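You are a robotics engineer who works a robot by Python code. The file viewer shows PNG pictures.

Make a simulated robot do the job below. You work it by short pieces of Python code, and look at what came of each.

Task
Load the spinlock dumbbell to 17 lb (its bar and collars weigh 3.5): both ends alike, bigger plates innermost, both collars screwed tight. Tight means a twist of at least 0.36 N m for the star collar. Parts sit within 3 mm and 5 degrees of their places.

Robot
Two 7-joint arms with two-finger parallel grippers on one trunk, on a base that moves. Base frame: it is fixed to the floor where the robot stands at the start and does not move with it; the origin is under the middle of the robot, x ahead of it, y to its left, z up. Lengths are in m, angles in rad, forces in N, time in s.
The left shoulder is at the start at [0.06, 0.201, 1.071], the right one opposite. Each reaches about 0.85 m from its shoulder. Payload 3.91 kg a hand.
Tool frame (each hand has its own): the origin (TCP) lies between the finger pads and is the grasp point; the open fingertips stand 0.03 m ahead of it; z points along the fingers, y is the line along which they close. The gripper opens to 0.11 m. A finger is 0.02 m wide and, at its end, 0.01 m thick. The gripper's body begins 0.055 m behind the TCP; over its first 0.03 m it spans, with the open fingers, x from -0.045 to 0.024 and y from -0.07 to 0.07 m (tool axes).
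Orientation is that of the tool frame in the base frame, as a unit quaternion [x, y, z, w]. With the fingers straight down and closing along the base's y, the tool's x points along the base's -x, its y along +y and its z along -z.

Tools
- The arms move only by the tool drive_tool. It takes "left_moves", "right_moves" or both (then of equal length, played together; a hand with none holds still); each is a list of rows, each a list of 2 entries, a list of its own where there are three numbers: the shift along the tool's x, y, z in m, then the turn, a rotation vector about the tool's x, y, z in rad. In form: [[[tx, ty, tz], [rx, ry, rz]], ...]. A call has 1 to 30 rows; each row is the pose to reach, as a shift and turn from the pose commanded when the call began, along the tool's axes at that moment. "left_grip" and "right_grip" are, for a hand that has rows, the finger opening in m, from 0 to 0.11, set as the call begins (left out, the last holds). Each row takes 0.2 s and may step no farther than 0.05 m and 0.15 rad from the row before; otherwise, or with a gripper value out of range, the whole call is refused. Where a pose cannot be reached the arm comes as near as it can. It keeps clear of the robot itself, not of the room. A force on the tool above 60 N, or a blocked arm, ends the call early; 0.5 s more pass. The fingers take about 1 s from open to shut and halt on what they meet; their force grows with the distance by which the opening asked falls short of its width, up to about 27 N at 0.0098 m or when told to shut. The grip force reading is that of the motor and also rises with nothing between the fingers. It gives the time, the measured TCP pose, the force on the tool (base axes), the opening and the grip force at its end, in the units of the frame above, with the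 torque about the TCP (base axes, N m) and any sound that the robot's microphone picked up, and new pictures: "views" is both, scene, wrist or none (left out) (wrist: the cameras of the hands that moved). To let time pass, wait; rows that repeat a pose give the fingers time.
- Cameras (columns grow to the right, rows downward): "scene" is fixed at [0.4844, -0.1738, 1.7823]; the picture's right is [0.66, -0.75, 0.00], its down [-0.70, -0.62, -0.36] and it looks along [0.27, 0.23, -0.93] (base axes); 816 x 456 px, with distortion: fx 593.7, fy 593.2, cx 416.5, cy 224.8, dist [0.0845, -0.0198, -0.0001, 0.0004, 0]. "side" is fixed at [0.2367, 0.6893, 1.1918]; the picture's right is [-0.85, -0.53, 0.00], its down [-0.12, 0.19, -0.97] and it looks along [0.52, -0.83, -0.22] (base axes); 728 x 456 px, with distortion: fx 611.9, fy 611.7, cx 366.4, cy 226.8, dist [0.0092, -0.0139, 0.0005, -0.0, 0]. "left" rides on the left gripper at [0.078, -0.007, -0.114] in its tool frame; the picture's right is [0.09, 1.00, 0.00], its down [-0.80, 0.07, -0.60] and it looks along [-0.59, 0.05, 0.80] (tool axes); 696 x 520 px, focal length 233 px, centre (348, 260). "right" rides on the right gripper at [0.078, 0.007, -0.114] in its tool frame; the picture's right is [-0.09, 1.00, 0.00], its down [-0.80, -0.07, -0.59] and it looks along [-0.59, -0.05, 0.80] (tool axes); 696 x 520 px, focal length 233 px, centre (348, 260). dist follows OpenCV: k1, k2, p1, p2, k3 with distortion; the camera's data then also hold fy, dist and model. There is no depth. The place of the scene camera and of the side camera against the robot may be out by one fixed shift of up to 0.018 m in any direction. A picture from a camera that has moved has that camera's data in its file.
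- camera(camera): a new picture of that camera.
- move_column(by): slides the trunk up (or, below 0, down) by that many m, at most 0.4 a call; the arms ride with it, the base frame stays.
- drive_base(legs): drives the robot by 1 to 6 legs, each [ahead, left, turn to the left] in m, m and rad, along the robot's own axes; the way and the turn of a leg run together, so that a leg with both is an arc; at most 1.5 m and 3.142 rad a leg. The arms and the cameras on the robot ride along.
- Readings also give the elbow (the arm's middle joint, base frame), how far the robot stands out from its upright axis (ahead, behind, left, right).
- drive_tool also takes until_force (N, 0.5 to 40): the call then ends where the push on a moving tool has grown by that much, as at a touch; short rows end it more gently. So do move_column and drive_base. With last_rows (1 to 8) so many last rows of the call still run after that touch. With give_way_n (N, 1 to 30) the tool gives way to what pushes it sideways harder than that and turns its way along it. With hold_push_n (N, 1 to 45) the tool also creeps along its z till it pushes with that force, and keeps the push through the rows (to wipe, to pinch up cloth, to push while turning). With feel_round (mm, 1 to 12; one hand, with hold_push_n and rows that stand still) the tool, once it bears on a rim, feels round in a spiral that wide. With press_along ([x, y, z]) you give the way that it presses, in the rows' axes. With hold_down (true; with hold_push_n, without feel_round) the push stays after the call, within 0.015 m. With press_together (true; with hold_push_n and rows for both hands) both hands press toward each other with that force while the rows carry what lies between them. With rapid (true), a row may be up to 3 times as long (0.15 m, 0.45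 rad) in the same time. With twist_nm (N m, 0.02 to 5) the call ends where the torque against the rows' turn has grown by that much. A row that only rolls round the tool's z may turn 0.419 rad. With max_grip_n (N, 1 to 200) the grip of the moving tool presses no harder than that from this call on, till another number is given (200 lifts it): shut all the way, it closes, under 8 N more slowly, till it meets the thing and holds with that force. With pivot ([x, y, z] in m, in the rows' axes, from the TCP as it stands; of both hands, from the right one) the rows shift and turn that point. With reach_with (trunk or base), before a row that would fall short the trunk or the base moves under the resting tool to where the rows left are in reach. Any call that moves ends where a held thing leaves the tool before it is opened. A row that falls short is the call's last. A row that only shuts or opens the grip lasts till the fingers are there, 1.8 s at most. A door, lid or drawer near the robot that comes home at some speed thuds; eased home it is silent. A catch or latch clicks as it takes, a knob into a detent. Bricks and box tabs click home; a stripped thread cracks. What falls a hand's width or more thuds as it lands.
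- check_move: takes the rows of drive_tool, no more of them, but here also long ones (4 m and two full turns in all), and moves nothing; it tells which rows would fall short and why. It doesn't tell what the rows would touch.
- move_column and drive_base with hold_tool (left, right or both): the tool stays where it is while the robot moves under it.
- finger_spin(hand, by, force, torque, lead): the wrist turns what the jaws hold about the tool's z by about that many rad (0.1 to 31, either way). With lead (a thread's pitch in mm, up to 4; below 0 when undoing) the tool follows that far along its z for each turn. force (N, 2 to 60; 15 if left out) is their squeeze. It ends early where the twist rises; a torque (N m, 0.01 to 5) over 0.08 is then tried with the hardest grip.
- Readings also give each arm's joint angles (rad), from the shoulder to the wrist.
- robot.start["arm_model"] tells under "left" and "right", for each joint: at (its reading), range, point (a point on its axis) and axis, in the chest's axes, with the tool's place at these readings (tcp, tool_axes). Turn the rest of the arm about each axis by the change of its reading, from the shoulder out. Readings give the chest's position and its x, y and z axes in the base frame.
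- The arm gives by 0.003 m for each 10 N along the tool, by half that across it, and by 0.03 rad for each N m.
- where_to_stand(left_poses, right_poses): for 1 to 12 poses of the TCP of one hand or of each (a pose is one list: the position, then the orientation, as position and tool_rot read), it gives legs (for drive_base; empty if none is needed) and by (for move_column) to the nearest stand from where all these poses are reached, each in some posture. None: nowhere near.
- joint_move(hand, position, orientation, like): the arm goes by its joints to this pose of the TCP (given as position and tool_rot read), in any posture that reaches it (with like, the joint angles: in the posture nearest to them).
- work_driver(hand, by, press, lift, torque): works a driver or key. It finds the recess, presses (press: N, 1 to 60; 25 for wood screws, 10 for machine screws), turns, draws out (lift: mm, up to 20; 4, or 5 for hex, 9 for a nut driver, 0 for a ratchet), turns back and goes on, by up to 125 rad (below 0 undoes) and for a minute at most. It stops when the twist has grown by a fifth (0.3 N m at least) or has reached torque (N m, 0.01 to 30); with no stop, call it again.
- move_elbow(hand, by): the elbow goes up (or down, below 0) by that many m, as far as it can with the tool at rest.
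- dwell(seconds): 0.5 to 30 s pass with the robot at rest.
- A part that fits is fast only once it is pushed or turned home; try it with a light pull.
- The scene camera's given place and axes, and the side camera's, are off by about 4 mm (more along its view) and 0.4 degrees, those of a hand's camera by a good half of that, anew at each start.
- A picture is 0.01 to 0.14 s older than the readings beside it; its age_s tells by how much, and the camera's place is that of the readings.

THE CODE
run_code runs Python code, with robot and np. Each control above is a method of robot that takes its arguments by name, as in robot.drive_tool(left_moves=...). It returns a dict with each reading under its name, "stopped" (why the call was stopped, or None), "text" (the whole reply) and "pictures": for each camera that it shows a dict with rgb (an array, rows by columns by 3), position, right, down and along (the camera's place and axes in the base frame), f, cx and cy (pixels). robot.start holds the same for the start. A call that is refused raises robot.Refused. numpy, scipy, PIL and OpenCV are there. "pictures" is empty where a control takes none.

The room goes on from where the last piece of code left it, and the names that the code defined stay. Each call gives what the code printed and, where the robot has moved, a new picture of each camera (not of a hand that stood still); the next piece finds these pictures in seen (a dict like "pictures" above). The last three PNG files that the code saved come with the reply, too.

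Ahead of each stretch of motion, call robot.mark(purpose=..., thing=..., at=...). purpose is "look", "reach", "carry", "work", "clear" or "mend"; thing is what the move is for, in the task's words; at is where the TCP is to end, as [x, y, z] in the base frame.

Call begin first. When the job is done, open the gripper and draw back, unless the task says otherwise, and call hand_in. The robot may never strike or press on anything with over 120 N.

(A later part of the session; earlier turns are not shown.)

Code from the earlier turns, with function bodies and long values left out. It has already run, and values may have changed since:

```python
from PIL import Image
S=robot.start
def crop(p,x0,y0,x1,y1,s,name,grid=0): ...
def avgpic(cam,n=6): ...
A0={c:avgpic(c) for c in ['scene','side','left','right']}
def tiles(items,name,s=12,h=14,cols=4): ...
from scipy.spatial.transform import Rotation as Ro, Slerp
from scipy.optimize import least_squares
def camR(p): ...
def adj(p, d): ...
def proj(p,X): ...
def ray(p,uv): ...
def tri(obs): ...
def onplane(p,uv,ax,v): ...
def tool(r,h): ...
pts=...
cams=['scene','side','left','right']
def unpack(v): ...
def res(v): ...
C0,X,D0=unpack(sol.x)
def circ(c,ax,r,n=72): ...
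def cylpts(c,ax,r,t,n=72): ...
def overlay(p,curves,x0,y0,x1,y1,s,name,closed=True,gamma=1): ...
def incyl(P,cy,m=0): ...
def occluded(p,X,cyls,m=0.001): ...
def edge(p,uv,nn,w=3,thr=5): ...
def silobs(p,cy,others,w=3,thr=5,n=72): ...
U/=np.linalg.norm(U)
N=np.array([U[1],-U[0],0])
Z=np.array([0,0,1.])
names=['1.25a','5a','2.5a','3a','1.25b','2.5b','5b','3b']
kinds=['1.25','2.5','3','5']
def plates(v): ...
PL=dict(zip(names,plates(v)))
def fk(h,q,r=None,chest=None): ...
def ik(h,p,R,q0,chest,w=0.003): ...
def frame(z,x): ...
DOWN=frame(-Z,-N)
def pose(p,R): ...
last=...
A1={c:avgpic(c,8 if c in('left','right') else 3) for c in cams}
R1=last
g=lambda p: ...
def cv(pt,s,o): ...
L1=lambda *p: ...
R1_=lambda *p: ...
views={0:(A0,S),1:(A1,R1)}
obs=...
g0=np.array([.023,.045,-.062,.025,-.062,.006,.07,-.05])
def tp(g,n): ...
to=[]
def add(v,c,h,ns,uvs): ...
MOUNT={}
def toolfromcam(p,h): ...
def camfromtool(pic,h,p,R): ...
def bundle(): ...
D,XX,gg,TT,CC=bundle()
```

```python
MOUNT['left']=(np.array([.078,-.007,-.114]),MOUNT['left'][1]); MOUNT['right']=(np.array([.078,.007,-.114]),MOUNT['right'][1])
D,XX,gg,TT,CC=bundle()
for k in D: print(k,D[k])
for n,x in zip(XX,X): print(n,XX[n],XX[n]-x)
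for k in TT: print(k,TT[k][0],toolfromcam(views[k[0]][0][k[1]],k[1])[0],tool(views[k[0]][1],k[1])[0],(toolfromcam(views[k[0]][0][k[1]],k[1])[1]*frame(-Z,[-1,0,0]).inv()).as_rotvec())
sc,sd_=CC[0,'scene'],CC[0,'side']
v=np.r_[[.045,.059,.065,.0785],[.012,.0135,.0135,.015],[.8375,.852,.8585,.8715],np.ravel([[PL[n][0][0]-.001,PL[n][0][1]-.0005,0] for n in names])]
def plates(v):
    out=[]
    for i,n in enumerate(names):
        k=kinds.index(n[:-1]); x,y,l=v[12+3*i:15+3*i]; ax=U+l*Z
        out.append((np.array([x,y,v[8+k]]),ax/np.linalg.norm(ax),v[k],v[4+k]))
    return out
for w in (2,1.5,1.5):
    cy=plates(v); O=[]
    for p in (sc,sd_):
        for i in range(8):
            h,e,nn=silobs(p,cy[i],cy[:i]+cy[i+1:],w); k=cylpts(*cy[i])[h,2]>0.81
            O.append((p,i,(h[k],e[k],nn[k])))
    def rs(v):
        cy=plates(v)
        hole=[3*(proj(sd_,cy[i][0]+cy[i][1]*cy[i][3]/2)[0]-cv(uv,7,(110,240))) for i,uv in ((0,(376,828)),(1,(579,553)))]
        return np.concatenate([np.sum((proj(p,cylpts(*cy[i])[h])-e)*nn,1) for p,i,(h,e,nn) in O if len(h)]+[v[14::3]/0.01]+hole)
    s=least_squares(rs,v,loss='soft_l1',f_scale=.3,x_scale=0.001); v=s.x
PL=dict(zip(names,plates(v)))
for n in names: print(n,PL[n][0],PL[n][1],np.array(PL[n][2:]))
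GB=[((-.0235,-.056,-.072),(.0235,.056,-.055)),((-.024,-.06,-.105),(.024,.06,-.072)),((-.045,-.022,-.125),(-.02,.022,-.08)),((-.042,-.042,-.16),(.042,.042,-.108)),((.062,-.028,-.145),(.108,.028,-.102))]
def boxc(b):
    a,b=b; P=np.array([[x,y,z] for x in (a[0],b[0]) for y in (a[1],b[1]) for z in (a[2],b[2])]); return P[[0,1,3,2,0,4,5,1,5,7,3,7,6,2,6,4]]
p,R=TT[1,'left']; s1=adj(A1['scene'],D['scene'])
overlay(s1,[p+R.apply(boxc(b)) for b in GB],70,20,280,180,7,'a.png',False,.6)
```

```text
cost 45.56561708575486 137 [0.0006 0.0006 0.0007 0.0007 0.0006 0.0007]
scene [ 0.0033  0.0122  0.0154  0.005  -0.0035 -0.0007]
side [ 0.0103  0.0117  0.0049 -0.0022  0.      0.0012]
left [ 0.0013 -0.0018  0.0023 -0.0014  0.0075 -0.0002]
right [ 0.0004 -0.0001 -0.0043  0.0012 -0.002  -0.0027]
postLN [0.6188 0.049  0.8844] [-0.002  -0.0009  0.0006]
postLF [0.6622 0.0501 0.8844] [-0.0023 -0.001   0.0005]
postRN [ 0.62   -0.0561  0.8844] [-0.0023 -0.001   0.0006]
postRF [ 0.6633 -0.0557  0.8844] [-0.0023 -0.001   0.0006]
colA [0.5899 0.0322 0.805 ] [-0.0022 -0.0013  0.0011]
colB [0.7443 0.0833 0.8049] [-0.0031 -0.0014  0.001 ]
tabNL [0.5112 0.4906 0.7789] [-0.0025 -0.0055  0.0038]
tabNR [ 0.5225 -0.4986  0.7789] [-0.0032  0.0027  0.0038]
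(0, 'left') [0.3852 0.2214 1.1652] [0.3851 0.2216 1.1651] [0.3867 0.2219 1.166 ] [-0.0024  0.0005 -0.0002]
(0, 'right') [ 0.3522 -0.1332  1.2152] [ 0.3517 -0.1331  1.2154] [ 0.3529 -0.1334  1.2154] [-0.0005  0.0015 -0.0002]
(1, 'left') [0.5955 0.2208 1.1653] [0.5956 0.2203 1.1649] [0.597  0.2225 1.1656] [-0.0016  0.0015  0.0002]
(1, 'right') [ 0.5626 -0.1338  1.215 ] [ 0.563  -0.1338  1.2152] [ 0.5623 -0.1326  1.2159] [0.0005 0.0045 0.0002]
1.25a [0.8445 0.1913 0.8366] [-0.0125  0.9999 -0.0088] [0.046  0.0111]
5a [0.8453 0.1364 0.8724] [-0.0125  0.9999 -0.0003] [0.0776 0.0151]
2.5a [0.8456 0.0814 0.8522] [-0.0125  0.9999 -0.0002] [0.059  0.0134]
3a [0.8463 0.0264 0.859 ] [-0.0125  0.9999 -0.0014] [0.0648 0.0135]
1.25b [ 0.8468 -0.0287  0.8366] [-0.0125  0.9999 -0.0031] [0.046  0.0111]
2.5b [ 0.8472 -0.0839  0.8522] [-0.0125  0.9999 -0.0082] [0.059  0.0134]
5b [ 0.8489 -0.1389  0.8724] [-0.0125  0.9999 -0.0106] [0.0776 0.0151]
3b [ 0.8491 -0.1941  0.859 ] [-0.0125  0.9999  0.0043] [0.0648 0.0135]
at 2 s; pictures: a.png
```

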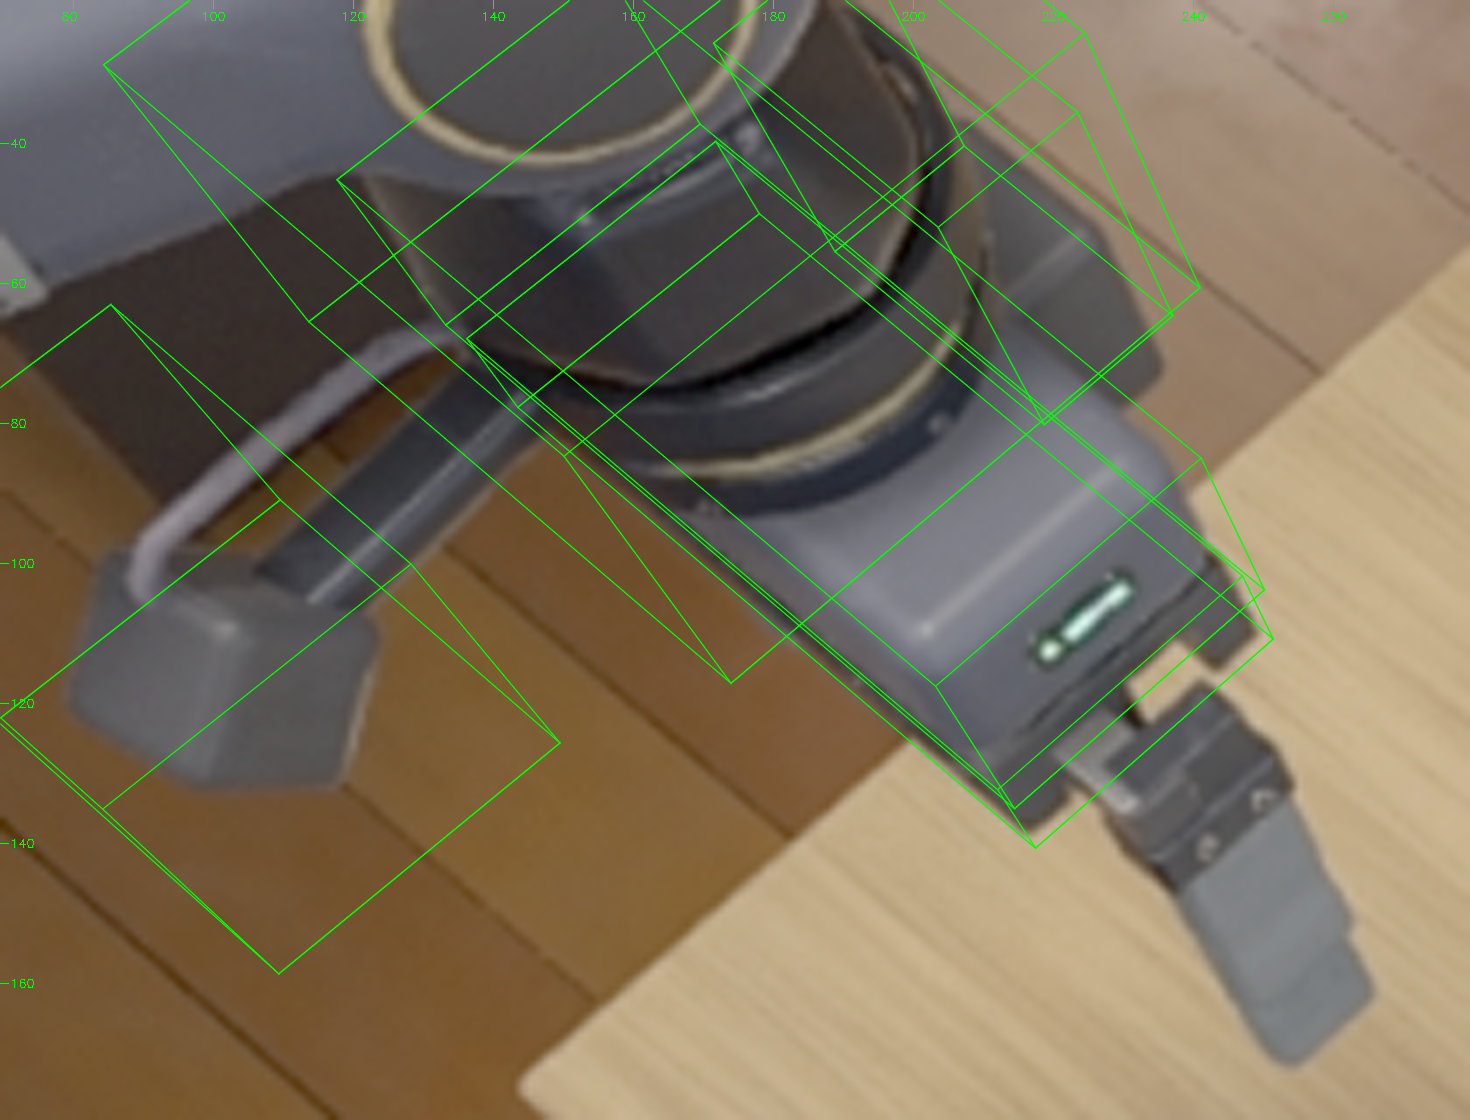

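```python
bc=np.mean([XX[n] for n in ('postLN','postLF','postRN','postRF')],0); bc[2]=0.8775; ZT=0.787
def cylcloud(c,ax,r,t,st=.003):
    out=[]
    for h in np.linspace(-t/2,t/2,max(2,int(t/st)+1)): out.append(circ(c+ax*h,ax,r,int(6.3*r/st)))
    for rr in np.arange(r-st,0.005,-st*1.5):
        for h in (-t/2,t/2): out.append(circ(c+ax*h,ax,rr,int(6.3*rr/st/1.5)+3))
    return np.vstack(out)
def grid(n,u,z,st=.003): return np.array([[bc[0],bc[1],0]+N*a+U*b+Z*c for a in np.linspace(*n,int((n[1]-n[0])/st)+2) for b in np.linspace(*u,int((u[1]-u[0])/st)+2) for c in np.linspace(*z,int((z[1]-z[0])/st)+2)])
OB={'bar':np.vstack([cylcloud(bc,U,.015,.12),cylcloud(bc,U,.0125,.292)]+[cylcloud(bc+s*U*.066,U,.021,.012) for s in (1,-1)]),
 'stand':np.vstack([grid((-.027,.027),(.0475,.058),(ZT,.8845)),grid((-.027,.027),(-.058,-.0475),(ZT,.8845))]),'rail':grid((.162,.174),(-.225,.225),(.795,.801),.005)}
for n in names: OB[n]=cylcloud(*PL[n])
for s,e in ((1,'L'),(-1,'R')):
    OB['3'+e]=cylcloud(bc+s*U*.079,U,.065,.0135); OB['2.5'+e]=cylcloud(bc+s*U*.0925,U,.059,.0135); OB['1.25'+e]=cylcloud(bc+s*U*.105,U,.046,.011)
def gboxes(gap):
    B=[((-.0235,-.055,-.102),(.0235,.055,-.055)),((-.045,-.022,-.12),(-.02,.022,-.06)),((-.04,-.04,-.25),(.04,.04,-.105)),((.066,-.022,-.145),(.107,.022,-.104)),((.03,-.015,-.15),(.07,.015,-.12))]
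    for s in (1,-1):
        for t,w,z0,z1 in ((.01,.01,.003,.03),(.0145,.01,-.045,.003),(.016,.012,-.068,-.043)):
            y=sorted([s*gap/2,s*(gap/2+t)]); B.append(((-w,y[0],z0),(w,y[1],z1)))
    return B
def clear(p,R,gap,keys):
    best=(9,None)
    for k in keys:
        Q=R.inv().apply(OB[k]-p)
        for j,(a,b) in enumerate(gboxes(gap)):
            d=np.maximum(np.array(a)-Q,Q-np.array(b)); dd=(np.linalg.norm(np.maximum(d,0),axis=1)+np.minimum(d.max(1),0)).min()
            if dd<best[0]: best=(round(float(dd),4),k,j)
    return best
def colpose(c,yaw,tilt,tipz=ZT+.003):
    y=np.array([np.cos(yaw),np.sin(yaw),0]); R=Ro.from_rotvec(y*tilt)*frame(-Z,np.cross(y,-Z))
    cc=np.array([c[0],c[1],.796]); d=(cc[2]-tipz-.01*abs(np.sin(tilt)))/np.cos(tilt)
    return cc+R.apply([0,0,d-.03]),R
st0=['bar','stand','rail']+names; st1=['bar','stand','rail','5a','5b','3L','3R','2.5L','2.5R','1.25L','1.25R']
for cn,k0 in (('colA',50),('colB',57.5)):
    for sn,st in (('before',st0),('after',st1)):
        print(cn,sn)
        for yaw in np.arange(k0-30,k0+330,30):
            row=[(t,clear(*colpose(XX[cn],np.radians(yaw),np.radians(t)),.064,st)) for t in (0,5,-5,10,-10,15,-15,20,-20,30,-30,40,-40)]
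            ok=[x for x in row if x[1][0]>.003]
            print('  ',yaw,row[0],ok[:2])
```

```text
colA before
   20 (0, (-0.0138, 'bar', 0)) []
   50 (0, (-0.0139, 'bar', 0)) []
   80 (0, (-0.0073, 'bar', 1)) [(-15, (0.0062, 'stand', 1)), (-20, (0.0107, 'stand', 5))]
   110 (0, (-0.0073, 'bar', 1)) [(-10, (0.0031, 'stand', 1)), (-15, (0.0084, 'stand', 1))]
   140 (0, (-0.0115, 'bar', 0)) [(-30, (0.0084, 'bar', 0)), (-40, (0.0174, 'stand', 0))]
   170 (0, (-0.0142, 'bar', 0)) []
   200 (0, (-0.0138, 'bar', 0)) []
   230 (0, (-0.0139, 'bar', 0)) []
   260 (0, (-0.0043, 'stand', 0)) [(10, (0.0101, 'stand', 0)), (15, (0.0105, 'stand', 8))]
   290 (0, (-0.0036, 'bar', 0)) [(10, (0.009, 'bar', 0)), (15, (0.0162, 'bar', 0))]
   320 (0, (-0.0115, 'bar', 0)) [(30, (0.0084, 'bar', 0)), (40, (0.0174, 'stand', 0))]
   350 (0, (-0.0142, 'bar', 0)) []
colA after
   20 (0, (-0.0138, 'bar', 0)) []
   50 (0, (-0.0144, '3L', 0)) []
   80 (0, (-0.0188, '3L', 0)) [(-40, (0.0095, '3L', 6))]
   110 (0, (-0.018, '3L', 0)) [(-20, (0.0047, '3L', 0)), (-30, (0.0173, '3L', 1))]
   140 (0, (-0.0115, 'bar', 0)) [(-30, (0.008, '3R', 0)), (-40, (0.0047, '3R', 0))]
   170 (0, (-0.0142, 'bar', 0)) []
   200 (0, (-0.0138, 'bar', 0)) []
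   230 (0, (-0.0144, '3L', 0)) []
   260 (0, (-0.0188, '3L', 0)) [(40, (0.0095, '3L', 9))]
   290 (0, (-0.018, '3L', 0)) [(20, (0.0047, '3L', 0)), (30, (0.0201, '3L', 0))]
   320 (0, (-0.0125, '2.5L', 3)) [(30, (0.008, '3R', 0)), (40, (0.0047, '3R', 0))]
   350 (0, (-0.0142, 'bar', 0)) []
colB before
   27.5 (0, (-0.0045, '2.5a', 0)) []
   57.5 (0, (-0.0046, '5a', 0)) []
   87.5 (0, (-0.0019, '5a', 0)) [(-5, (0.0048, '5a', 0)), (-10, (0.0105, 'bar', 3))]
   117.5 (0, (0.0003, '2.5a', 1)) [(-5, (0.0075, '2.5a', 1)), (-10, (0.0092, '3a', 0))]
   147.5 (0, (-0.0047, '2.5a', 0)) [(-10, (0.0051, '3a', 0)), (-15, (0.005, 'bar', 3))]
   177.5 (0, (-0.0047, '2.5a', 0)) []
   207.5 (0, (-0.0045, '2.5a', 0)) []
   237.5 (0, (-0.0046, '5a', 0)) []
   267.5 (0, (-0.0019, '5a', 0)) [(5, (0.0048, '5a', 0)), (10, (0.0123, '5a', 0))]
   297.5 (0, (-0.0173, '5a', 3)) [(15, (0.0105, 'stand', 1))]
   327.5 (0, (-0.0095, '5a', 3)) [(15, (0.0051, '3a', 0)), (20, (0.0053, '3a', 0))]
   357.5 (0, (-0.0047, '2.5a', 0)) []
colB after
   27.5 (0, (-0.0138, '3L', 0)) [(15, (0.0046, '3L', 0)), (20, (0.0123, '3L', 0))]
   57.5 (0, (-0.0046, '5a', 0)) [(30, (0.0104, '5a', 0)), (40, (0.0124, '5a', 6))]
   87.5 (0, (-0.0168, '3L', 3)) []
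   117.5 (0, (-0.002, '3L', 3)) []
   147.5 (0, (-0.0088, '2.5L', 0)) []
   177.5 (0, (-0.0144, '3L', 0)) [(-40, (0.0062, '3R', 2))]
   207.5 (0, (-0.0138, '3L', 0)) [(-15, (0.0046, '3L', 0)), (-20, (0.0123, '3L', 0))]
   237.5 (0, (-0.0046, '5a', 0)) [(-30, (0.0104, '5a', 0)), (-40, (0.0124, '5a', 9))]
   267.5 (0, (-0.0059, '3L', 1)) []
   297.5 (0, (-0.0173, '5a', 3)) []
   327.5 (0, (-0.0095, '5a', 3)) []
   357.5 (0, (-0.0144, '3L', 0)) [(40, (0.0062, '3R', 2))]
at 2 s; pictures: none, as the robot has not moved
```

```python
from scipy.interpolate import PchipInterpolator
H=('left','right')
CMD={'left':(np.array([0.596,0.2215,1.1653]),frame(-Z,[-1,0,0])),'right':(np.array([0.5625,-0.1333,1.2153]),frame(-Z,[-1,0,0]))}
LOG=[]
def path(h,way,n=None,step=.04,rstep=.12,blend=.03,ease=True):
    W=[CMD[h]]+[(np.array(p,float),R) for p,R in way]
    L=np.array([max(np.linalg.norm(b[0]-a[0])/step,(b[1]*a[1].inv()).magnitude()/rstep,1e-6) for a,b in zip(W,W[1:])]); s=np.r_[0,np.cumsum(L)]
    tt=np.linspace(0,s[-1],801); P=np.array([np.interp(tt,s,[w[0][k] for w in W]) for k in range(3)]).T
    for i in range(1,len(W)-1):   # round the corners
        b=min(blend/step,L[i-1]/2,L[i]/2); m=np.abs(tt-s[i])<b
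        if b>0 and m.any():
            u=((tt[m]-s[i]+b)/(2*b))[:,None]; a=W[i][0]+(W[i-1][0]-W[i][0])*b/L[i-1]; c=W[i][0]+(W[i+1][0]-W[i][0])*b/L[i]
            P[m]=(1-u)**2*a+2*u*(1-u)*W[i][0]+u*u*c
    if n is None: n=int(np.ceil(s[-1]+(1.8 if ease else 0)))
    w=np.ones(n)
    if ease and n>=4: w[0]=w[-1]=.35; w[1]=w[-2]=.75
    ss=np.minimum(np.cumsum(w)/w.sum()*s[-1],s[-1]); sl=Slerp(s,Ro.concatenate([x[1] for x in W]))
    return [(np.array([np.interp(x,tt,P[:,k]) for k in range(3)]),sl(x)) for x in ss]
def torows(h,PP):
    p0,R0=CMD[h]; return [[R0.inv().apply(p-p0).tolist(),(R0.inv()*R).as_rotvec().tolist()] for p,R in PP]
def show(r,hs=H):
    print('t',r['t'],'stopped:',r['stopped'],{k:v for k,v in r.items() if k not in S and k!='pictures'})
    for h in hs:
        p,R=tool(r,h); print(' ',h,p,'meas-cmd',(p-CMD[h][0])*1000,(R*CMD[h][1].inv()).as_rotvec(),'F',r[h+'_wrist_force'],'T',r[h+'_ft_torque'],'gap',r[h+'_finger_gap'],r[h+'_grip_force'],'q',r[h+'_joint angles'])
def run(paths,grip={},**kw):
    global last
    a={h+'_moves':torows(h,PP) for h,PP in paths.items()}; a.update({h+'_grip':g for h,g in grip.items()})
    r=robot.drive_tool(**a,**kw); last=r
    for h,PP in paths.items(): CMD[h]=PP[-1] if not r['stopped'] else tool(r,h)
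    LOG.append((r,dict(CMD))); show(r,list(paths)); return r
def check(paths): print(robot.check_move(**{h+'_moves':torows(h,PP) for h,PP in paths.items()})['text'])
def both(wl,wr,**k):
    n=max(len(path('left',wl,**k)),len(path('right',wr,**k))); return {'left':path('left',wl,n,**k),'right':path('right',wr,n,**k)}
def mark(pu,th,at): robot.mark(purpose=pu,thing=th,at=[float(x) for x in at])
def at(p,z): return np.array([p[0],p[1],z])
PP=both([(at(PL['3a'][0],.985),DOWN)],[(at(PL['3b'][0],.985),DOWN)])
check(PP); print(len(PP['left']))
```

```text
every row is in reach
12
at 2 s; pictures: scene, side
```

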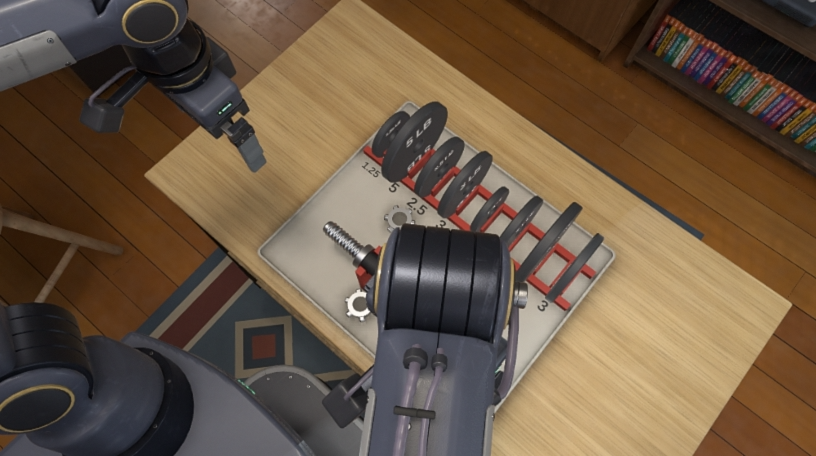

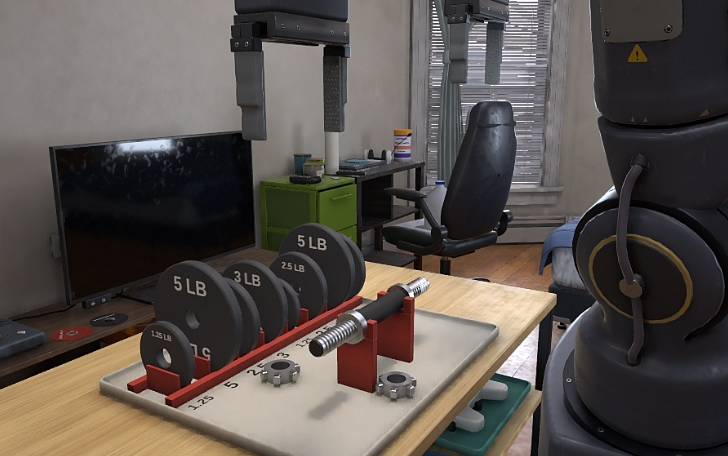

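```python
mark('reach','3 lb plates',at(PL['3a'][0],.916))
r=run(PP,{'left':.034,'right':.034})
def snap(cs=cams,n=5):
    A={c:avgpic(c,n if c in H else 2) for c in cs}; k=max(ALL)+1; ALL[k]=(A,last,dict(CMD))
    for h in H:
        if h in A:
            p,R=toolfromcam(A[h],h); print('  cam-tcp',h,p,(p-CMD[h][0])*1000,(R*CMD[h][1].inv()).as_rotvec())
    return {c:adj(A[c],D[c]) for c in cs}
ALL={0:(A0,S,None),1:(A1,R1,None)}
C=snap()
cur=[cylpts(*c)[k:k+72] for c in PL.values() for k in (0,72)]
overlay(C['left'],cur,200,100,500,300,4,'a.png',gamma=.7); overlay(C['right'],cur,200,100,500,300,4,'b.png',gamma=.7)
p,R=tool(r,'left'); overlay(C['side'],[p+R.apply(boxc(b)) for b in gboxes(.034)],190,60,400,280,5,'c.png',False,.7)
```

```text
t 5.4 stopped: None {"left joints allow a turn about the tool's z of": [3.491, -2.793], "right joints allow a turn about the tool's z of": [3.142, -3.316]}
  left [0.8453 0.0257 0.9839] meas-cmd [-0.9751 -0.7194 -1.1   ] [ 0.      0.     -0.0005] F [0.2, -0.2, -0.2] T [0.01, -0.02, -0.02] gap 0.0339 0.1 q [-0.337, 1.152, 0.019, 0.703, -0.351, 1.417, 0.433]
  right [ 0.8503 -0.1937  0.9833] meas-cmd [ 1.1597  0.3938 -1.7   ] [-0.002   0.004  -0.0025] F [-0.6, 0.2, -0.2] T [-0.01, 0.0, 0.01] gap 0.0336 0.1 q [-0.037, 0.974, 0.108, 0.874, -0.45, 1.358, 0.202]
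  cam-tcp left [0.8458 0.0243 0.9853] [-0.4394 -2.0991  0.2527] [-0.0016  0.0017 -0.0035]
  cam-tcp right [ 0.8505 -0.1932  0.9845] [ 1.3225  0.8948 -0.4708] [-0.0007  0.0035 -0.0025]
at 5 s; pictures: scene, right, left, side, a.png, b.png, c.png
```

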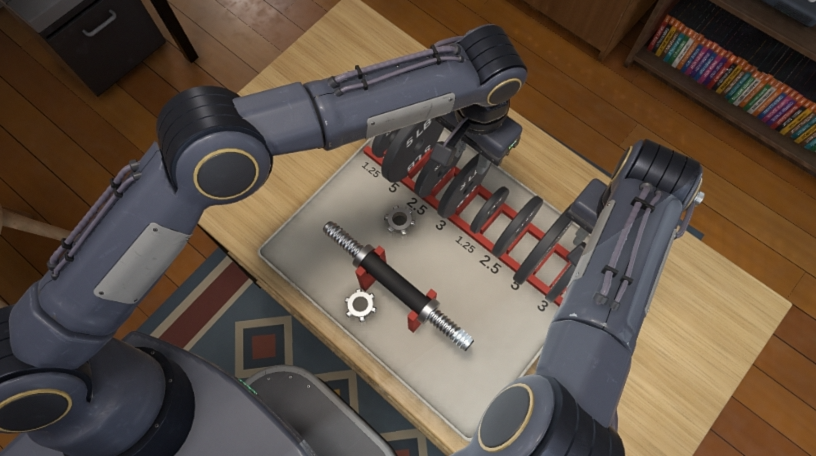

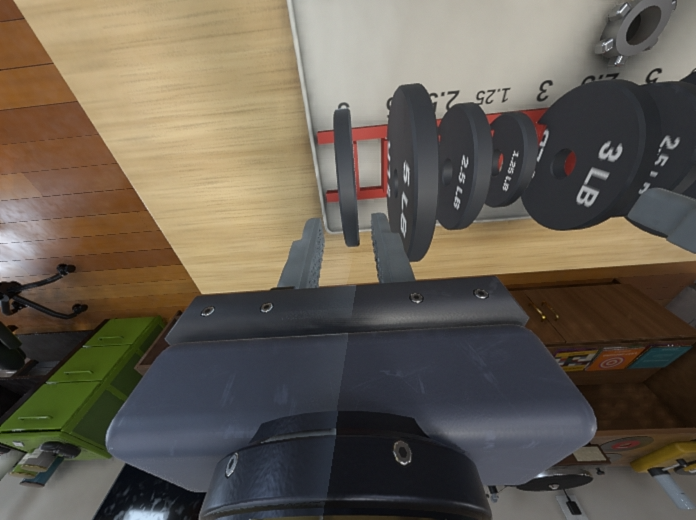

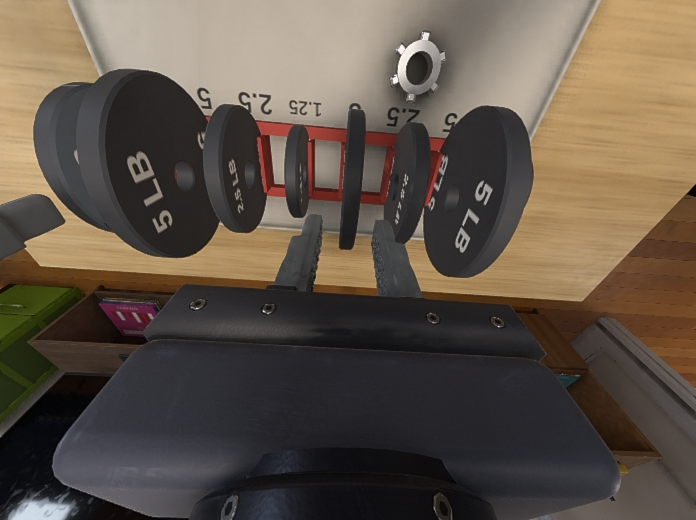

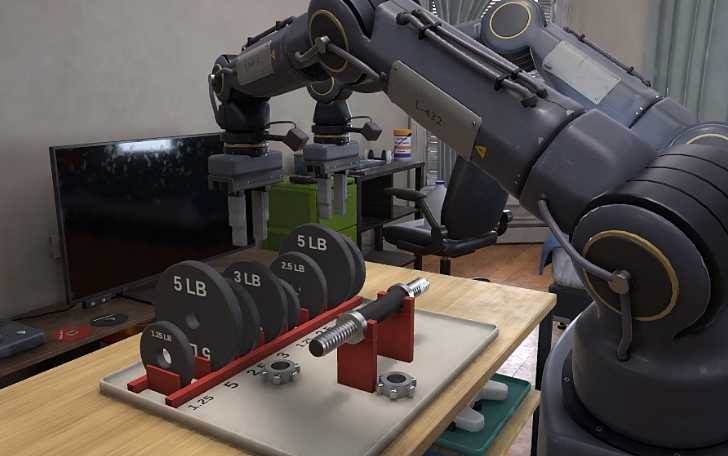

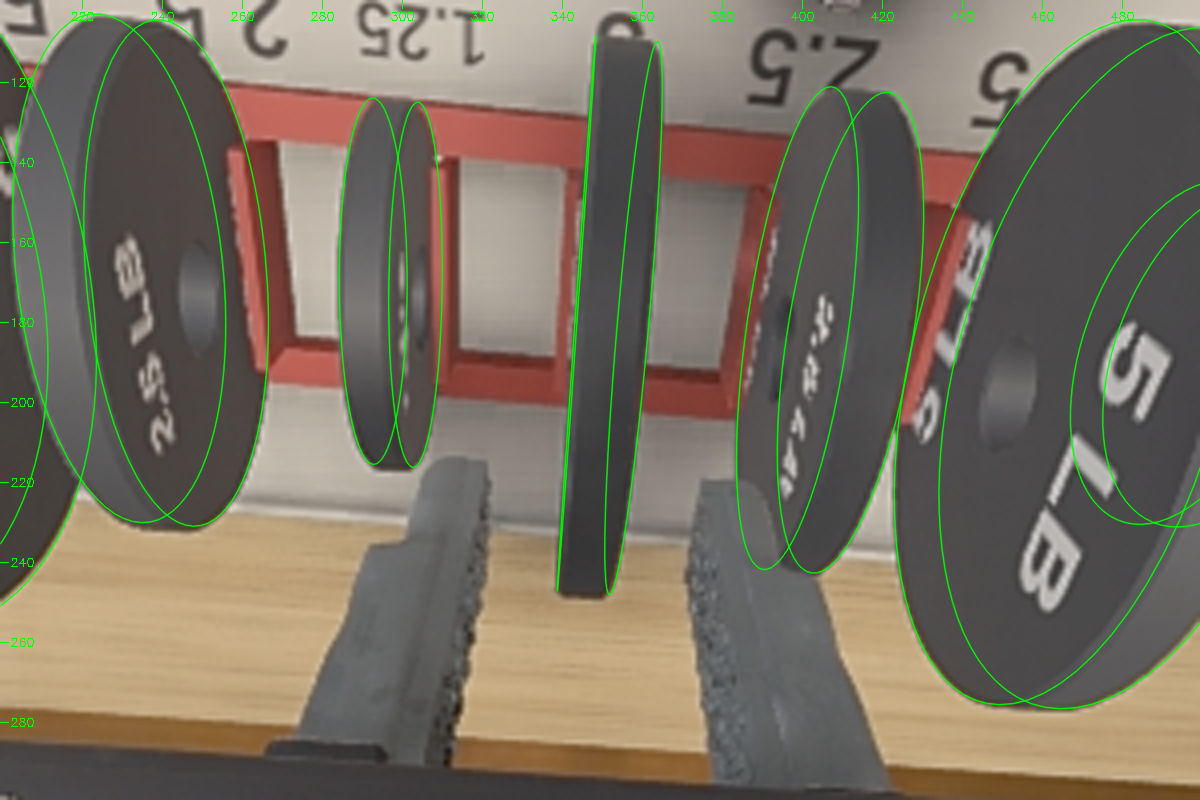

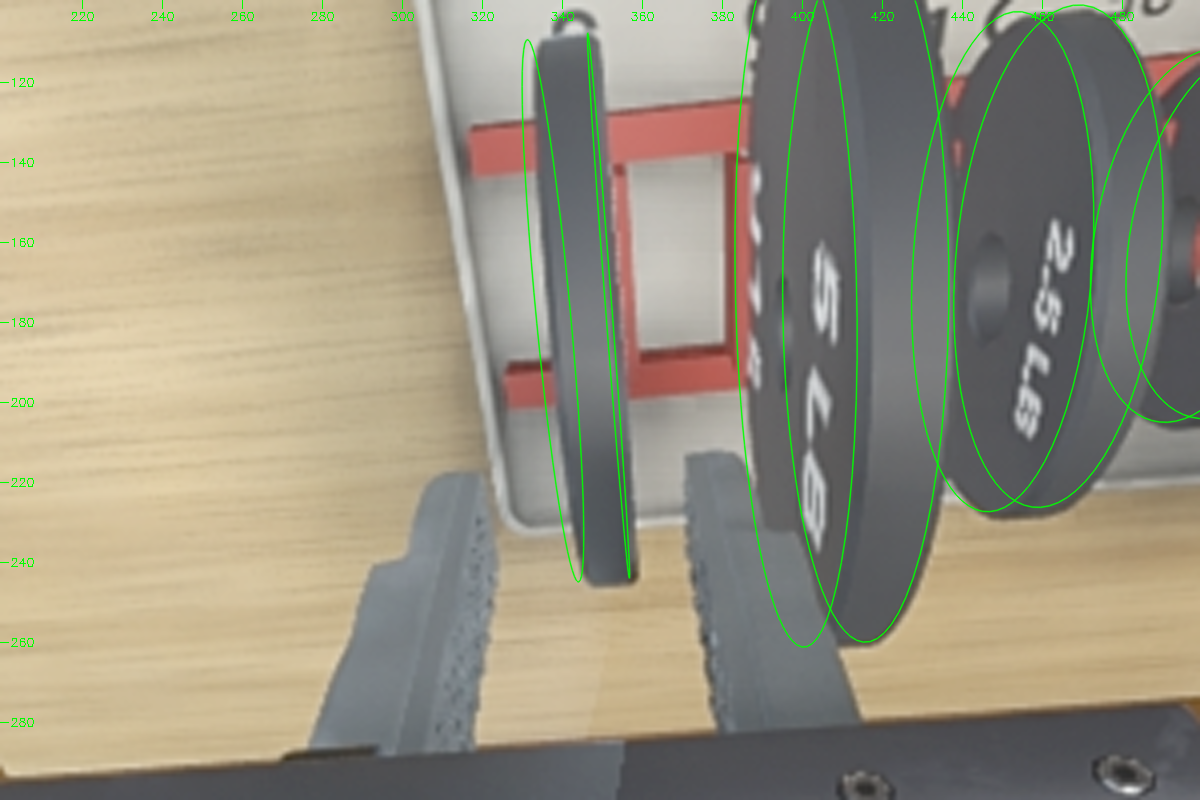

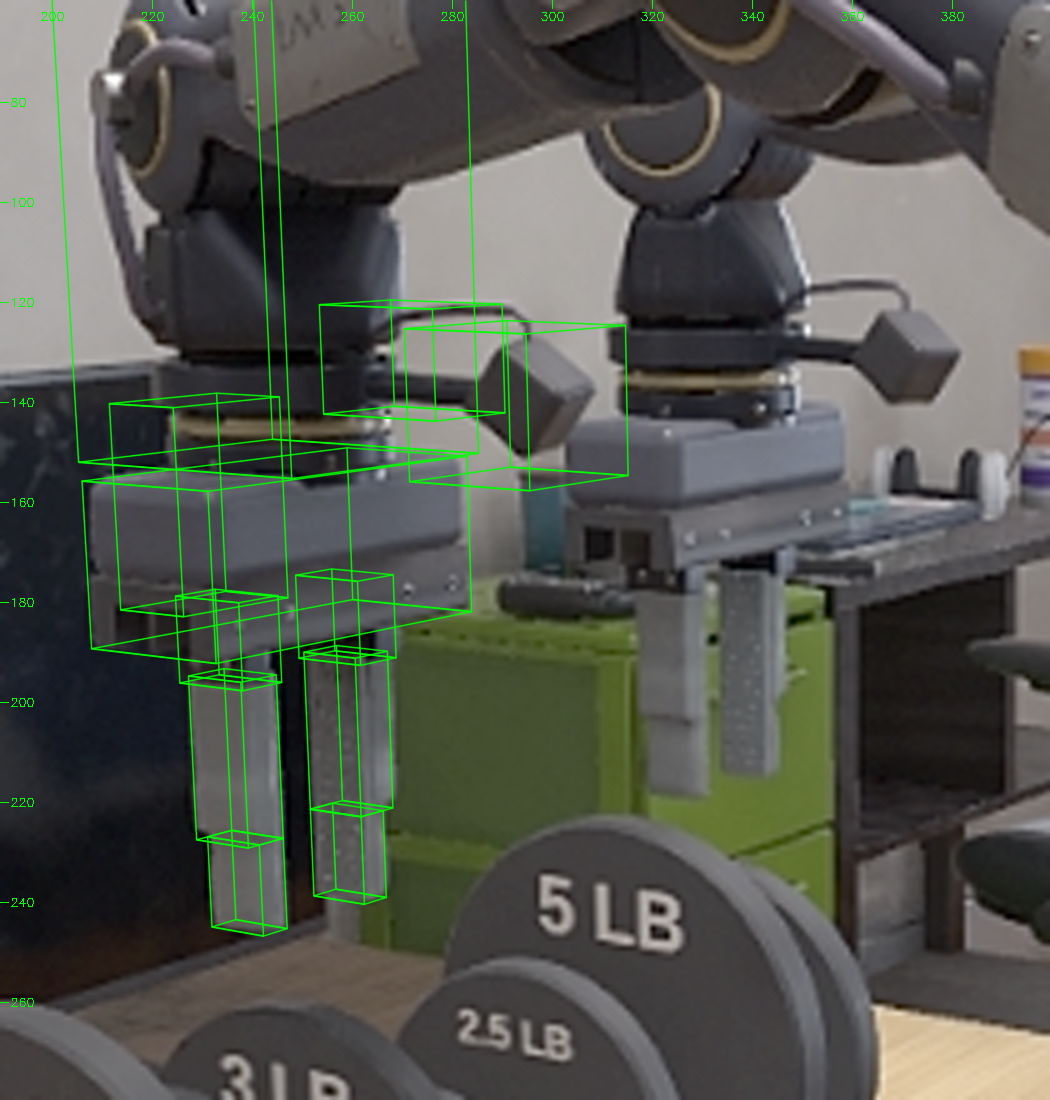

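```python
PAR={'sh':np.array([-.006,-.007,-.012]),'g':gg.copy(),'yaw':np.array([-.0125])}
for c in cams: PAR['d'+c]=D[c]-(np.r_[camR(A0[c])@PAR['sh'],0,0,0] if c not in H else 0)
for n in XX: PAR[n]=XX[n].copy()
for k in kinds: PAR['k'+k]=np.array([PL[k+'a'][2],PL[k+'a'][3],PL[k+'a'][0][2]])
for n in names: PAR['p'+n]=np.array([*PL[n][0][:2],0])
PAR['hole']=np.array([.0138]); PAR['bar']=np.array([*bc,-.008,0]); PAR['bars']=np.array([.015,.0207,.060,.072,.146])
for h in H: PAR['m'+h]=np.zeros(3)
T0={}
def addview(k):
    for h in H:
        if h in ALL[k][0]: T0[k,h]=toolfromcam(ALL[k][0][h],h); PAR['t',k,h]=np.zeros(6)
for k in ALL: addview(k)
def gT(P,k,h): t=P['t',k,h]; return T0[k,h][0]+t[:3],Ro.from_rotvec(t[3:])*T0[k,h][1]
def gD(P,c): return P['d'+c]+(np.r_[camR(A0[c])@P['sh'],0,0,0] if c not in H else 0)
def gC(P,k,c): return adj(camfromtool(A0[c],c,*gT(P,k,c)) if c in H else A0[c],gD(P,c))
def unit(a): a=np.array(a,float); return a/np.linalg.norm(a)
def gcyl(P,n):
    if n in names:
        x,y,l=P['p'+n]; r,t,z=P['k'+n[:-1]]; return np.array([x,y,z]),unit([P['yaw'][0],1,l]),r,t
    if n[0]=='h' and n[1:] in names: c,a,r,t=gcyl(P,n[1:]); return c,a,P['hole'][0],t
    b=P['bar']; a=unit([b[3],1,b[4]]); s=P['bars']
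    if n=='handle': return b[:3],a,s[0],.08
    if n in('shL','shR'): return b[:3]+a*(1 if n=='shL' else -1)*(s[2]+s[3])/2,a,s[1],s[3]-s[2]
def pic(P,k,c): q=gC(P,k,c); q['rgb']=ALL[k][0][c]['rgb']; q['rgbf']=ALL[k][0][c]['rgbf']; return q
def ringobs(p,cy,others,w=2,thr=3):
    c,a,r,t=cy; side=0 if (p['position']-c)@a>0 else 72; X=cylpts(*cy)[side:side+72]; uv=proj(p,X); t=np.roll(uv,-1,0)-np.roll(uv,1,0); nn=np.c_[t[:,1],-t[:,0]]; nn/=np.linalg.norm(nn,axis=1)[:,None]
    e,ok=edge(p,uv,nn,w,thr); ok&=~occluded(p,X,others); return np.arange(72)[ok]+side,e[ok],nn[ok]
def sidelines(p,cy,m=16):
    c,a,r,t=cy; d=p['position']-c; d=d-a*(d@a); L=np.linalg.norm(d); d/=L; e=np.cross(a,d); hs=np.linspace(-t/2,t/2,m)
    return np.vstack([c+np.outer(hs,a)+r*(d*r/L+s*e*np.sqrt(1-(r/L)**2)) for s in (1,-1)])
def lineobs(p,cy,w=2):
    uv=proj(p,sidelines(p,cy)); t=unit(uv[15]-uv[0]); nn=np.tile([t[1],-t[0]],(32,1)); e,ok=edge(p,uv,nn,w,15); return np.arange(32)[ok],e[ok],nn[ok]
def solve(free=None,verbose=True):
    ks=[k for k in PAR if free is None or k in free]; sz=np.cumsum([0]+[len(PAR[k]) for k in ks]); cache={}
    def up(v): P=dict(PAR); P.update({k:v[a:b] for k,a,b in zip(ks,sz,sz[1:])}); return P
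    def rs(v):
        P=up(v); Cc={}; Yc={}
        def G(k,c):
            if c not in H: k=0
            if (k,c) not in Cc:
                key=(k,c,P['d'+c].tobytes(),(P['t',k,c] if c in H else P['sh']).tobytes())
                if key not in cache: cache[key]=gC(P,k,c)
                Cc[k,c]=cache[key]
            return Cc[k,c]
        r=[P['sh']/.01]+[P['d'+c]/((.55 if c in H else 1)*np.array([.0025,.0025,.004,.0045,.0045,.0045])) for c in cams]+[P['m'+h]/.0003 for h in H]
        for (k,h) in T0:
            t=P['t',k,h]; p,R=gT(P,k,h); pm,Rm=tool(ALL[k][1],h)
            r+=[(t[:3]+R.apply(P['m'+h]))/.0007,t[3:]/.0012,(p-pm)/.0007,(R*Rm.inv()).as_rotvec()/.0013]
        for n,k,c,uv in obs: r.append((proj(G(k,c),P[n])[0]-uv)/(0.8 if n[:3]=='tab' else 0.3))
        for n,k,c,h,uv in to: p,R=gT(P,k,h); r.append((proj(G(k,c),p+R.apply(tp(P['g'],n)))[0]-uv)/(0.7 if n[0]=='t' else 0.35))
        for n,k,c,(h,e,nn) in EO:
            if n=='handle': Xs=sidelines(G(k,c),gcyl(P,n))
            else:
                cy=gcyl(P,n); key=np.r_[cy[0],cy[1],cy[2:]].tobytes()
                if key not in cache: cache[key]=cylpts(*cy)
                Xs=cache[key]
            if len(h): r.append(np.sum((proj(G(k,c),Xs[h])-e)*nn,1)/.4)
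        r.append([(P[n][2]-P['postLN'][2])/0.0002 for n in ('postLF','postRN','postRF')]+[(P['colA'][2]-P['colB'][2])/.0002,(P['tabNL'][2]-P['tabNR'][2])/.0003,P['bar'][4]/.001,(P['bars'][4]-.146)/.001]+[P['p'+n][2]/.005 for n in names])
        return np.concatenate(r)
    s=least_squares(rs,np.concatenate([PAR[k] for k in ks]),x_scale=.001,loss='soft_l1',f_scale=1.,max_nfev=8); PAR.update(up(s.x))
    if verbose: print('cost',s.cost,len(s.fun))
def mkEO(w):
    E=[]; cy={n:gcyl(PAR,n) for n in names}
    for k,c in [(0,'scene'),(0,'side'),(2,'left'),(2,'right')]:
        p=pic(PAR,k,c)
        for n in names:
            h,e,nn=silobs(p,cy[n],[cy[m] for m in names if m!=n],w if c in H else 1.5,10); m=(cylpts(*cy[n])[h,2]>.825)&(e[:,0]<(625 if c in H else 900)); E.append((n,k,c,(h[m],e[m],nn[m])))
    for k,c,ns in [(0,'side','1.25a 5a'),(2,'left','5a 2.5b 5b'),(2,'right','3a 2.5b')]:
        for n in ns.split(): E.append(('h'+n,k,c,ringobs(pic(PAR,k,c),gcyl(PAR,'h'+n),[cy[m] for m in names if m!=n],1.5)))
    for k,c in [(0,'scene'),(0,'side'),(1,'left'),(1,'right')]:
        p=pic(PAR,k,c); E.append(('handle',k,c,lineobs(p,gcyl(PAR,'handle'))))
        for n in ('shL','shR'): E.append((n,k,c,silobs(p,gcyl(PAR,n),[(bc,U,.0165,.3)],1.5,12)))
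    return E
import time; t0=time.time()
for w in (4,1.5):
    EO=mkEO(w); solve()
print(time.time()-t0)
for k in PAR: print(k,PAR[k])
for h in H: print(h,(gT(PAR,2,h)[0]-CMD[h][0])*1000,(gT(PAR,2,h)[1]*CMD[h][1].inv()).as_rotvec())
```

```text
cost 938.9330225192341 2080
cost 760.4394525113714 2158
10.242186784744263
sh [-0.0029 -0.0078 -0.0123]
g [ 0.0234  0.0459 -0.0639  0.0252 -0.0639  0.0055  0.071  -0.0487]
yaw [-0.0116]
dscene [ 0.0018 -0.0009  0.0056  0.0059 -0.0008  0.0024]
dside [ 0.0026 -0.0002 -0.004  -0.0006 -0.0001  0.0011]
dleft [ 0.0012 -0.0016  0.0017 -0.002   0.0063 -0.0006]
dright [ 0.0005  0.0001 -0.005   0.0011 -0.001  -0.0018]
postLN [0.6194 0.0497 0.8838]
postLF [0.6629 0.0508 0.8838]
postRN [ 0.6207 -0.0556  0.8838]
postRF [ 0.6642 -0.0552  0.8838]
colA [0.5904 0.0328 0.8044]
colB [0.7449 0.0844 0.8044]
tabNL [0.5111 0.4929 0.777 ]
tabNR [ 0.5233 -0.5002  0.777 ]
k1.25 [0.0464 0.011  0.8359]
k2.5 [0.0593 0.0134 0.8518]
k3 [0.065  0.0139 0.8584]
k5 [0.0777 0.0151 0.8721]
p1.25a [ 0.8448  0.193  -0.0022]
p5a [0.8456 0.1379 0.0006]
p2.5a [ 0.8461  0.0829 -0.0003]
p3a [ 0.847   0.0278 -0.0003]
p1.25b [ 0.8476 -0.0275  0.001 ]
p2.5b [ 0.8483 -0.0827 -0.0019]
p5b [ 0.8491 -0.1378 -0.0084]
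p3b [ 0.8496 -0.1929 -0.0036]
hole [0.0136]
bar [ 0.6417 -0.0026  0.8765 -0.0105 -0.0012]
bars [0.0148 0.0208 0.0597 0.0714 0.146 ]
mleft [ 0.0001 -0.0003  0.0001]
mright [ 0.      0.     -0.0001]
('t', 0, 'left') [ 0.0005  0.0002  0.0005  0.     -0.0002 -0.0002]
('t', 0, 'right') [ 0.001  -0.0001 -0.0002  0.0005  0.0001  0.0003]
('t', 1, 'left') [ 0.0004  0.0013  0.0007  0.      0.0005 -0.0008]
('t', 1, 'right') [ 0.      0.0005 -0.0003  0.0002 -0.0007  0.0001]
('t', 2, 'left') [-0.0001  0.0013 -0.0003  0.0008 -0.0011  0.0024]
('t', 2, 'right') [-0.0003 -0.0005 -0.0004 -0.0031  0.0005 -0.0004]
left [-0.5728 -0.8455 -0.0293] [-0.0008  0.0006 -0.001 ]
right [ 1.036   0.4005 -0.901 ] [-0.0038  0.0041 -0.003 ]
at 5 s; pictures: none, as the robot has not moved
```

```python
U=unit([-.0114,1,0]); N=np.array([U[1],-U[0],0]); DOWN=frame(-Z,-N)
D={c:gD(PAR,c) for c in cams}; PL={n:gcyl(PAR,n) for n in names}; bc=PAR['bar'][:3].copy()
def nudge(h,dp,dr=(0,0,0)): CMD[h]=(CMD[h][0]+np.array(dp)/1000,Ro.from_rotvec(dr)*CMD[h][1])
nudge('left',(-.5,-.7,-.1),(-.001,.0007,-.0005)); nudge('right',(.9,.3,-.8),(-.0015,.0035,-.0015))
GH=.056
PP=both([(PL['3a'][0]+Z*GH,DOWN)],[(PL['3b'][0]+Z*GH,DOWN)],step=.022)
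r=run(PP)
def hold(hs,n=1): return {h:[CMD[h]]*n for h in hs}
if not r['stopped'] and max(np.linalg.norm(r[h+'_wrist_force']) for h in H)<3:
    r=run(hold(H),{'left':0,'right':0})
C=snap()
```

```text
t 7.1 stopped: None {"left joints allow a turn about the tool's z of": [3.665, -2.793], "right joints allow a turn about the tool's z of": [3.142, -3.316]}
  left [0.8463 0.0271 0.9127] meas-cmd [-0.6811 -0.6574 -1.6862] [ 0.     -0.     -0.0014] F [-0.4, -0.4, -0.2] T [-0.01, 0.0, 0.0] gap 0.0339 0.1 q [-0.298, 1.225, 0.007, 0.778, -0.356, 1.264, 0.44]
  right [ 0.8483 -0.1941  0.9145] meas-cmd [-1.3431 -1.2018  0.1138] [ 0.004  -0.002  -0.0014] F [-0.1, 0.0, 0.6] T [0.03, 0.01, 0.0] gap 0.0336 0.1 q [0.002, 1.042, 0.091, 0.96, -0.459, 1.194, 0.218]
t 7.8 stopped: None {'left_mean force': [0.17, 0.07, 0.08], 'right_mean force': [-0.31, 0.32, -0.28], "left joints allow a turn about the tool's z of": [3.665, -2.793], "right joints allow a turn about the tool's z of": [3.142, -3.316]}
  left [0.8466 0.0279 0.9134] meas-cmd [-0.3811  0.1426 -0.9862] [-0.      0.002   0.0006] F [0.2, -1.1, 0.3] T [0.02, -0.03, 0.02] gap 0.0142 27.4 q [-0.298, 1.227, 0.007, 0.773, -0.356, 1.269, 0.44]
  right [ 0.8471 -0.1938  0.9145] meas-cmd [-2.5431 -0.9018  0.1138] [ 0.004   0.     -0.0014] F [-0.5, 0.7, 0.4] T [-0.04, -0.01, 0.01] gap 0.0143 27.3 q [0.0, 1.04, 0.091, 0.963, -0.459, 1.194, 0.22]
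  cam-tcp left [0.8463 0.027  0.9134] [-0.6585 -0.7679 -1.0013] [-0.0013  0.0001 -0.0019]
  cam-tcp right [ 0.8457 -0.1929  0.9141] [-3.8955 -0.0125 -0.3085] [ 0.007   0.001  -0.0013]
at 8 s; pictures: scene, right, left, side
```

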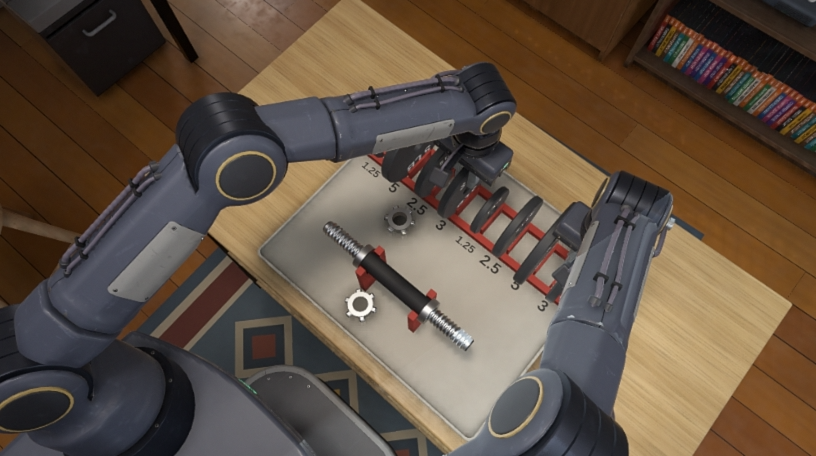

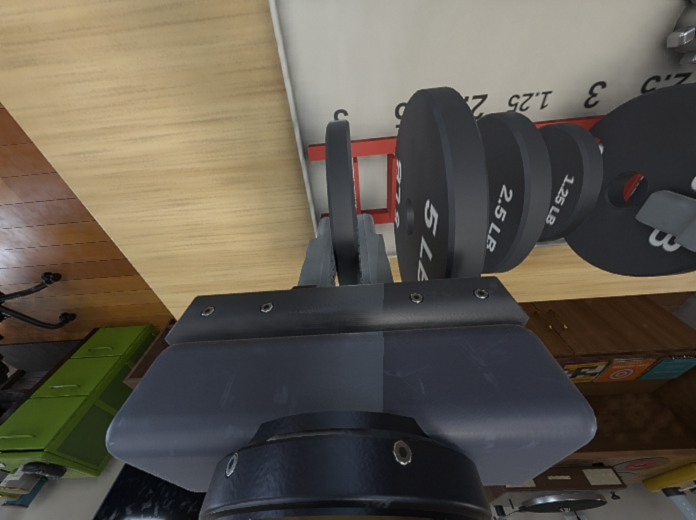

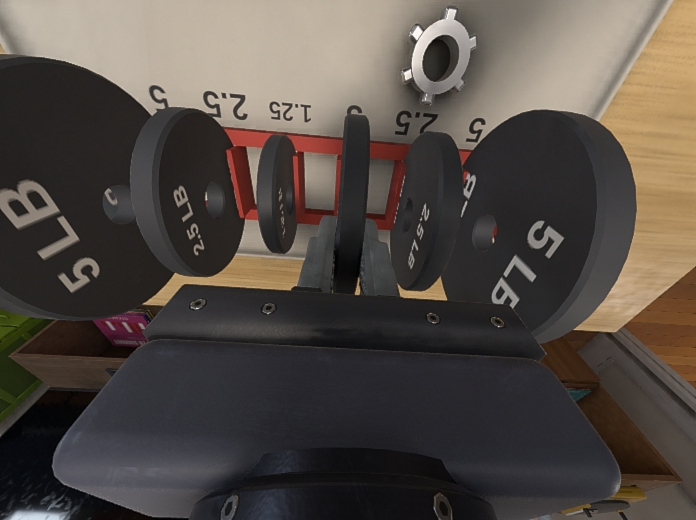

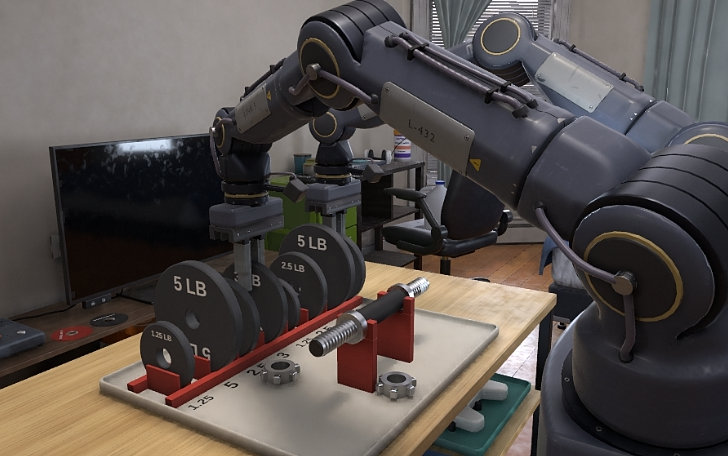

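```python
PRE={'left':bc+U*.168+Z*(GH+.003),'right':bc-U*.168+Z*(GH+.003)}
mark('carry','3 lb plates',PRE['left'])
Cg=C
r=run(both([(CMD['left'][0]+Z*.045,DOWN)],[(CMD['right'][0]+Z*.045,DOWN)],step=.012))
C=snap()
Image.fromarray(np.hstack([crop(c[h],310,95,400,295,4,'a.png',20) for h in H for c in (Cg,C)])).save('a.png')
def platecl(c,ax,rad,t,keys):
    best=(9,None)
    for k in keys:
        d=OB[k]-c; hh=d@ax; q=np.c_[np.abs(hh)-t/2,np.sqrt(np.maximum(np.sum(d*d,1)-hh*hh,0))-rad]; dd=(np.linalg.norm(np.maximum(q,0),axis=1)+np.minimum(q.max(1),0)).min()
        if dd<best[0]: best=(round(float(dd),3),k)
    return best
PP=both([([.78,.03,1.03],DOWN),([.66,.06,1.055],DOWN),([.64,.178,1.04],DOWN),(PRE['left'],DOWN)],[([.70,-.195,.96],DOWN),(PRE['right'],DOWN)],step=.028,blend=.05)
for h in H: print(h,[platecl(p-Z*GH,U,.065,.014,['bar','stand','rail','5a','5b','2.5a','1.25b']) for p,R in PP[h]])
check(PP)
```

```text
t 9.9 stopped: None {"left joints allow a turn about the tool's z of": [3.491, -2.793], "right joints allow a turn about the tool's z of": [3.142, -3.316]}
  left [0.848  0.0283 0.9582] meas-cmd [ 1.0189  0.5426 -1.1862] [-0.      0.002  -0.0014] F [0.0, -0.6, -13.2] T [0.01, 0.0, 0.03] gap 0.0143 26.7 q [-0.321, 1.169, 0.009, 0.747, -0.347, 1.356, 0.433]
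  right [ 0.8471 -0.1925  0.9585] meas-cmd [-2.5431  0.3982 -0.8862] [ 0.006   0.002  -0.0034] F [0.4, -0.5, -12.8] T [0.02, 0.0, 0.0] gap 0.0144 27.0 q [-0.026, 0.977, 0.096, 0.941, -0.443, 1.281, 0.213]
  cam-tcp left [0.846  0.0281 0.9574] [-1.0048  0.3011 -1.9459] [-0.0007  0.0033 -0.0045]
  cam-tcp right [ 0.8458 -0.1925  0.9593] [-3.8246  0.3566 -0.0583] [ 0.0058  0.0031 -0.0012]
left [(0.04, '2.5a'), (0.039, '2.5a'), (0.038, '2.5a'), (0.036, '2.5a'), (0.04, '2.5a'), (0.052, '2.5a'), (0.046, 'bar'), (0.039, 'bar'), (0.035, 'bar'), (0.035, 'bar'), (0.037, 'bar'), (0.033, 'bar'), (0.025, 'bar'), (0.021, 'bar'), (0.022, 'bar'), (0.019, 'bar'), (0.017, 'bar'), (0.016, 'bar')]
right [(0.039, '5b'), (0.039, 'rail'), (0.038, 'rail'), (0.038, 'rail'), (0.038, 'rail'), (0.039, '5b'), (0.039, '5b'), (0.039, '5b'), (0.039, '5b'), (0.039, '5b'), (0.039, '5b'), (0.037, 'bar'), (0.034, 'bar'), (0.03, 'bar'), (0.025, 'bar'), (0.02, 'bar'), (0.016, 'bar'), (0.014, 'bar')]
every row is in reach
at 10 s; pictures: scene, right, left, side, a.png
```

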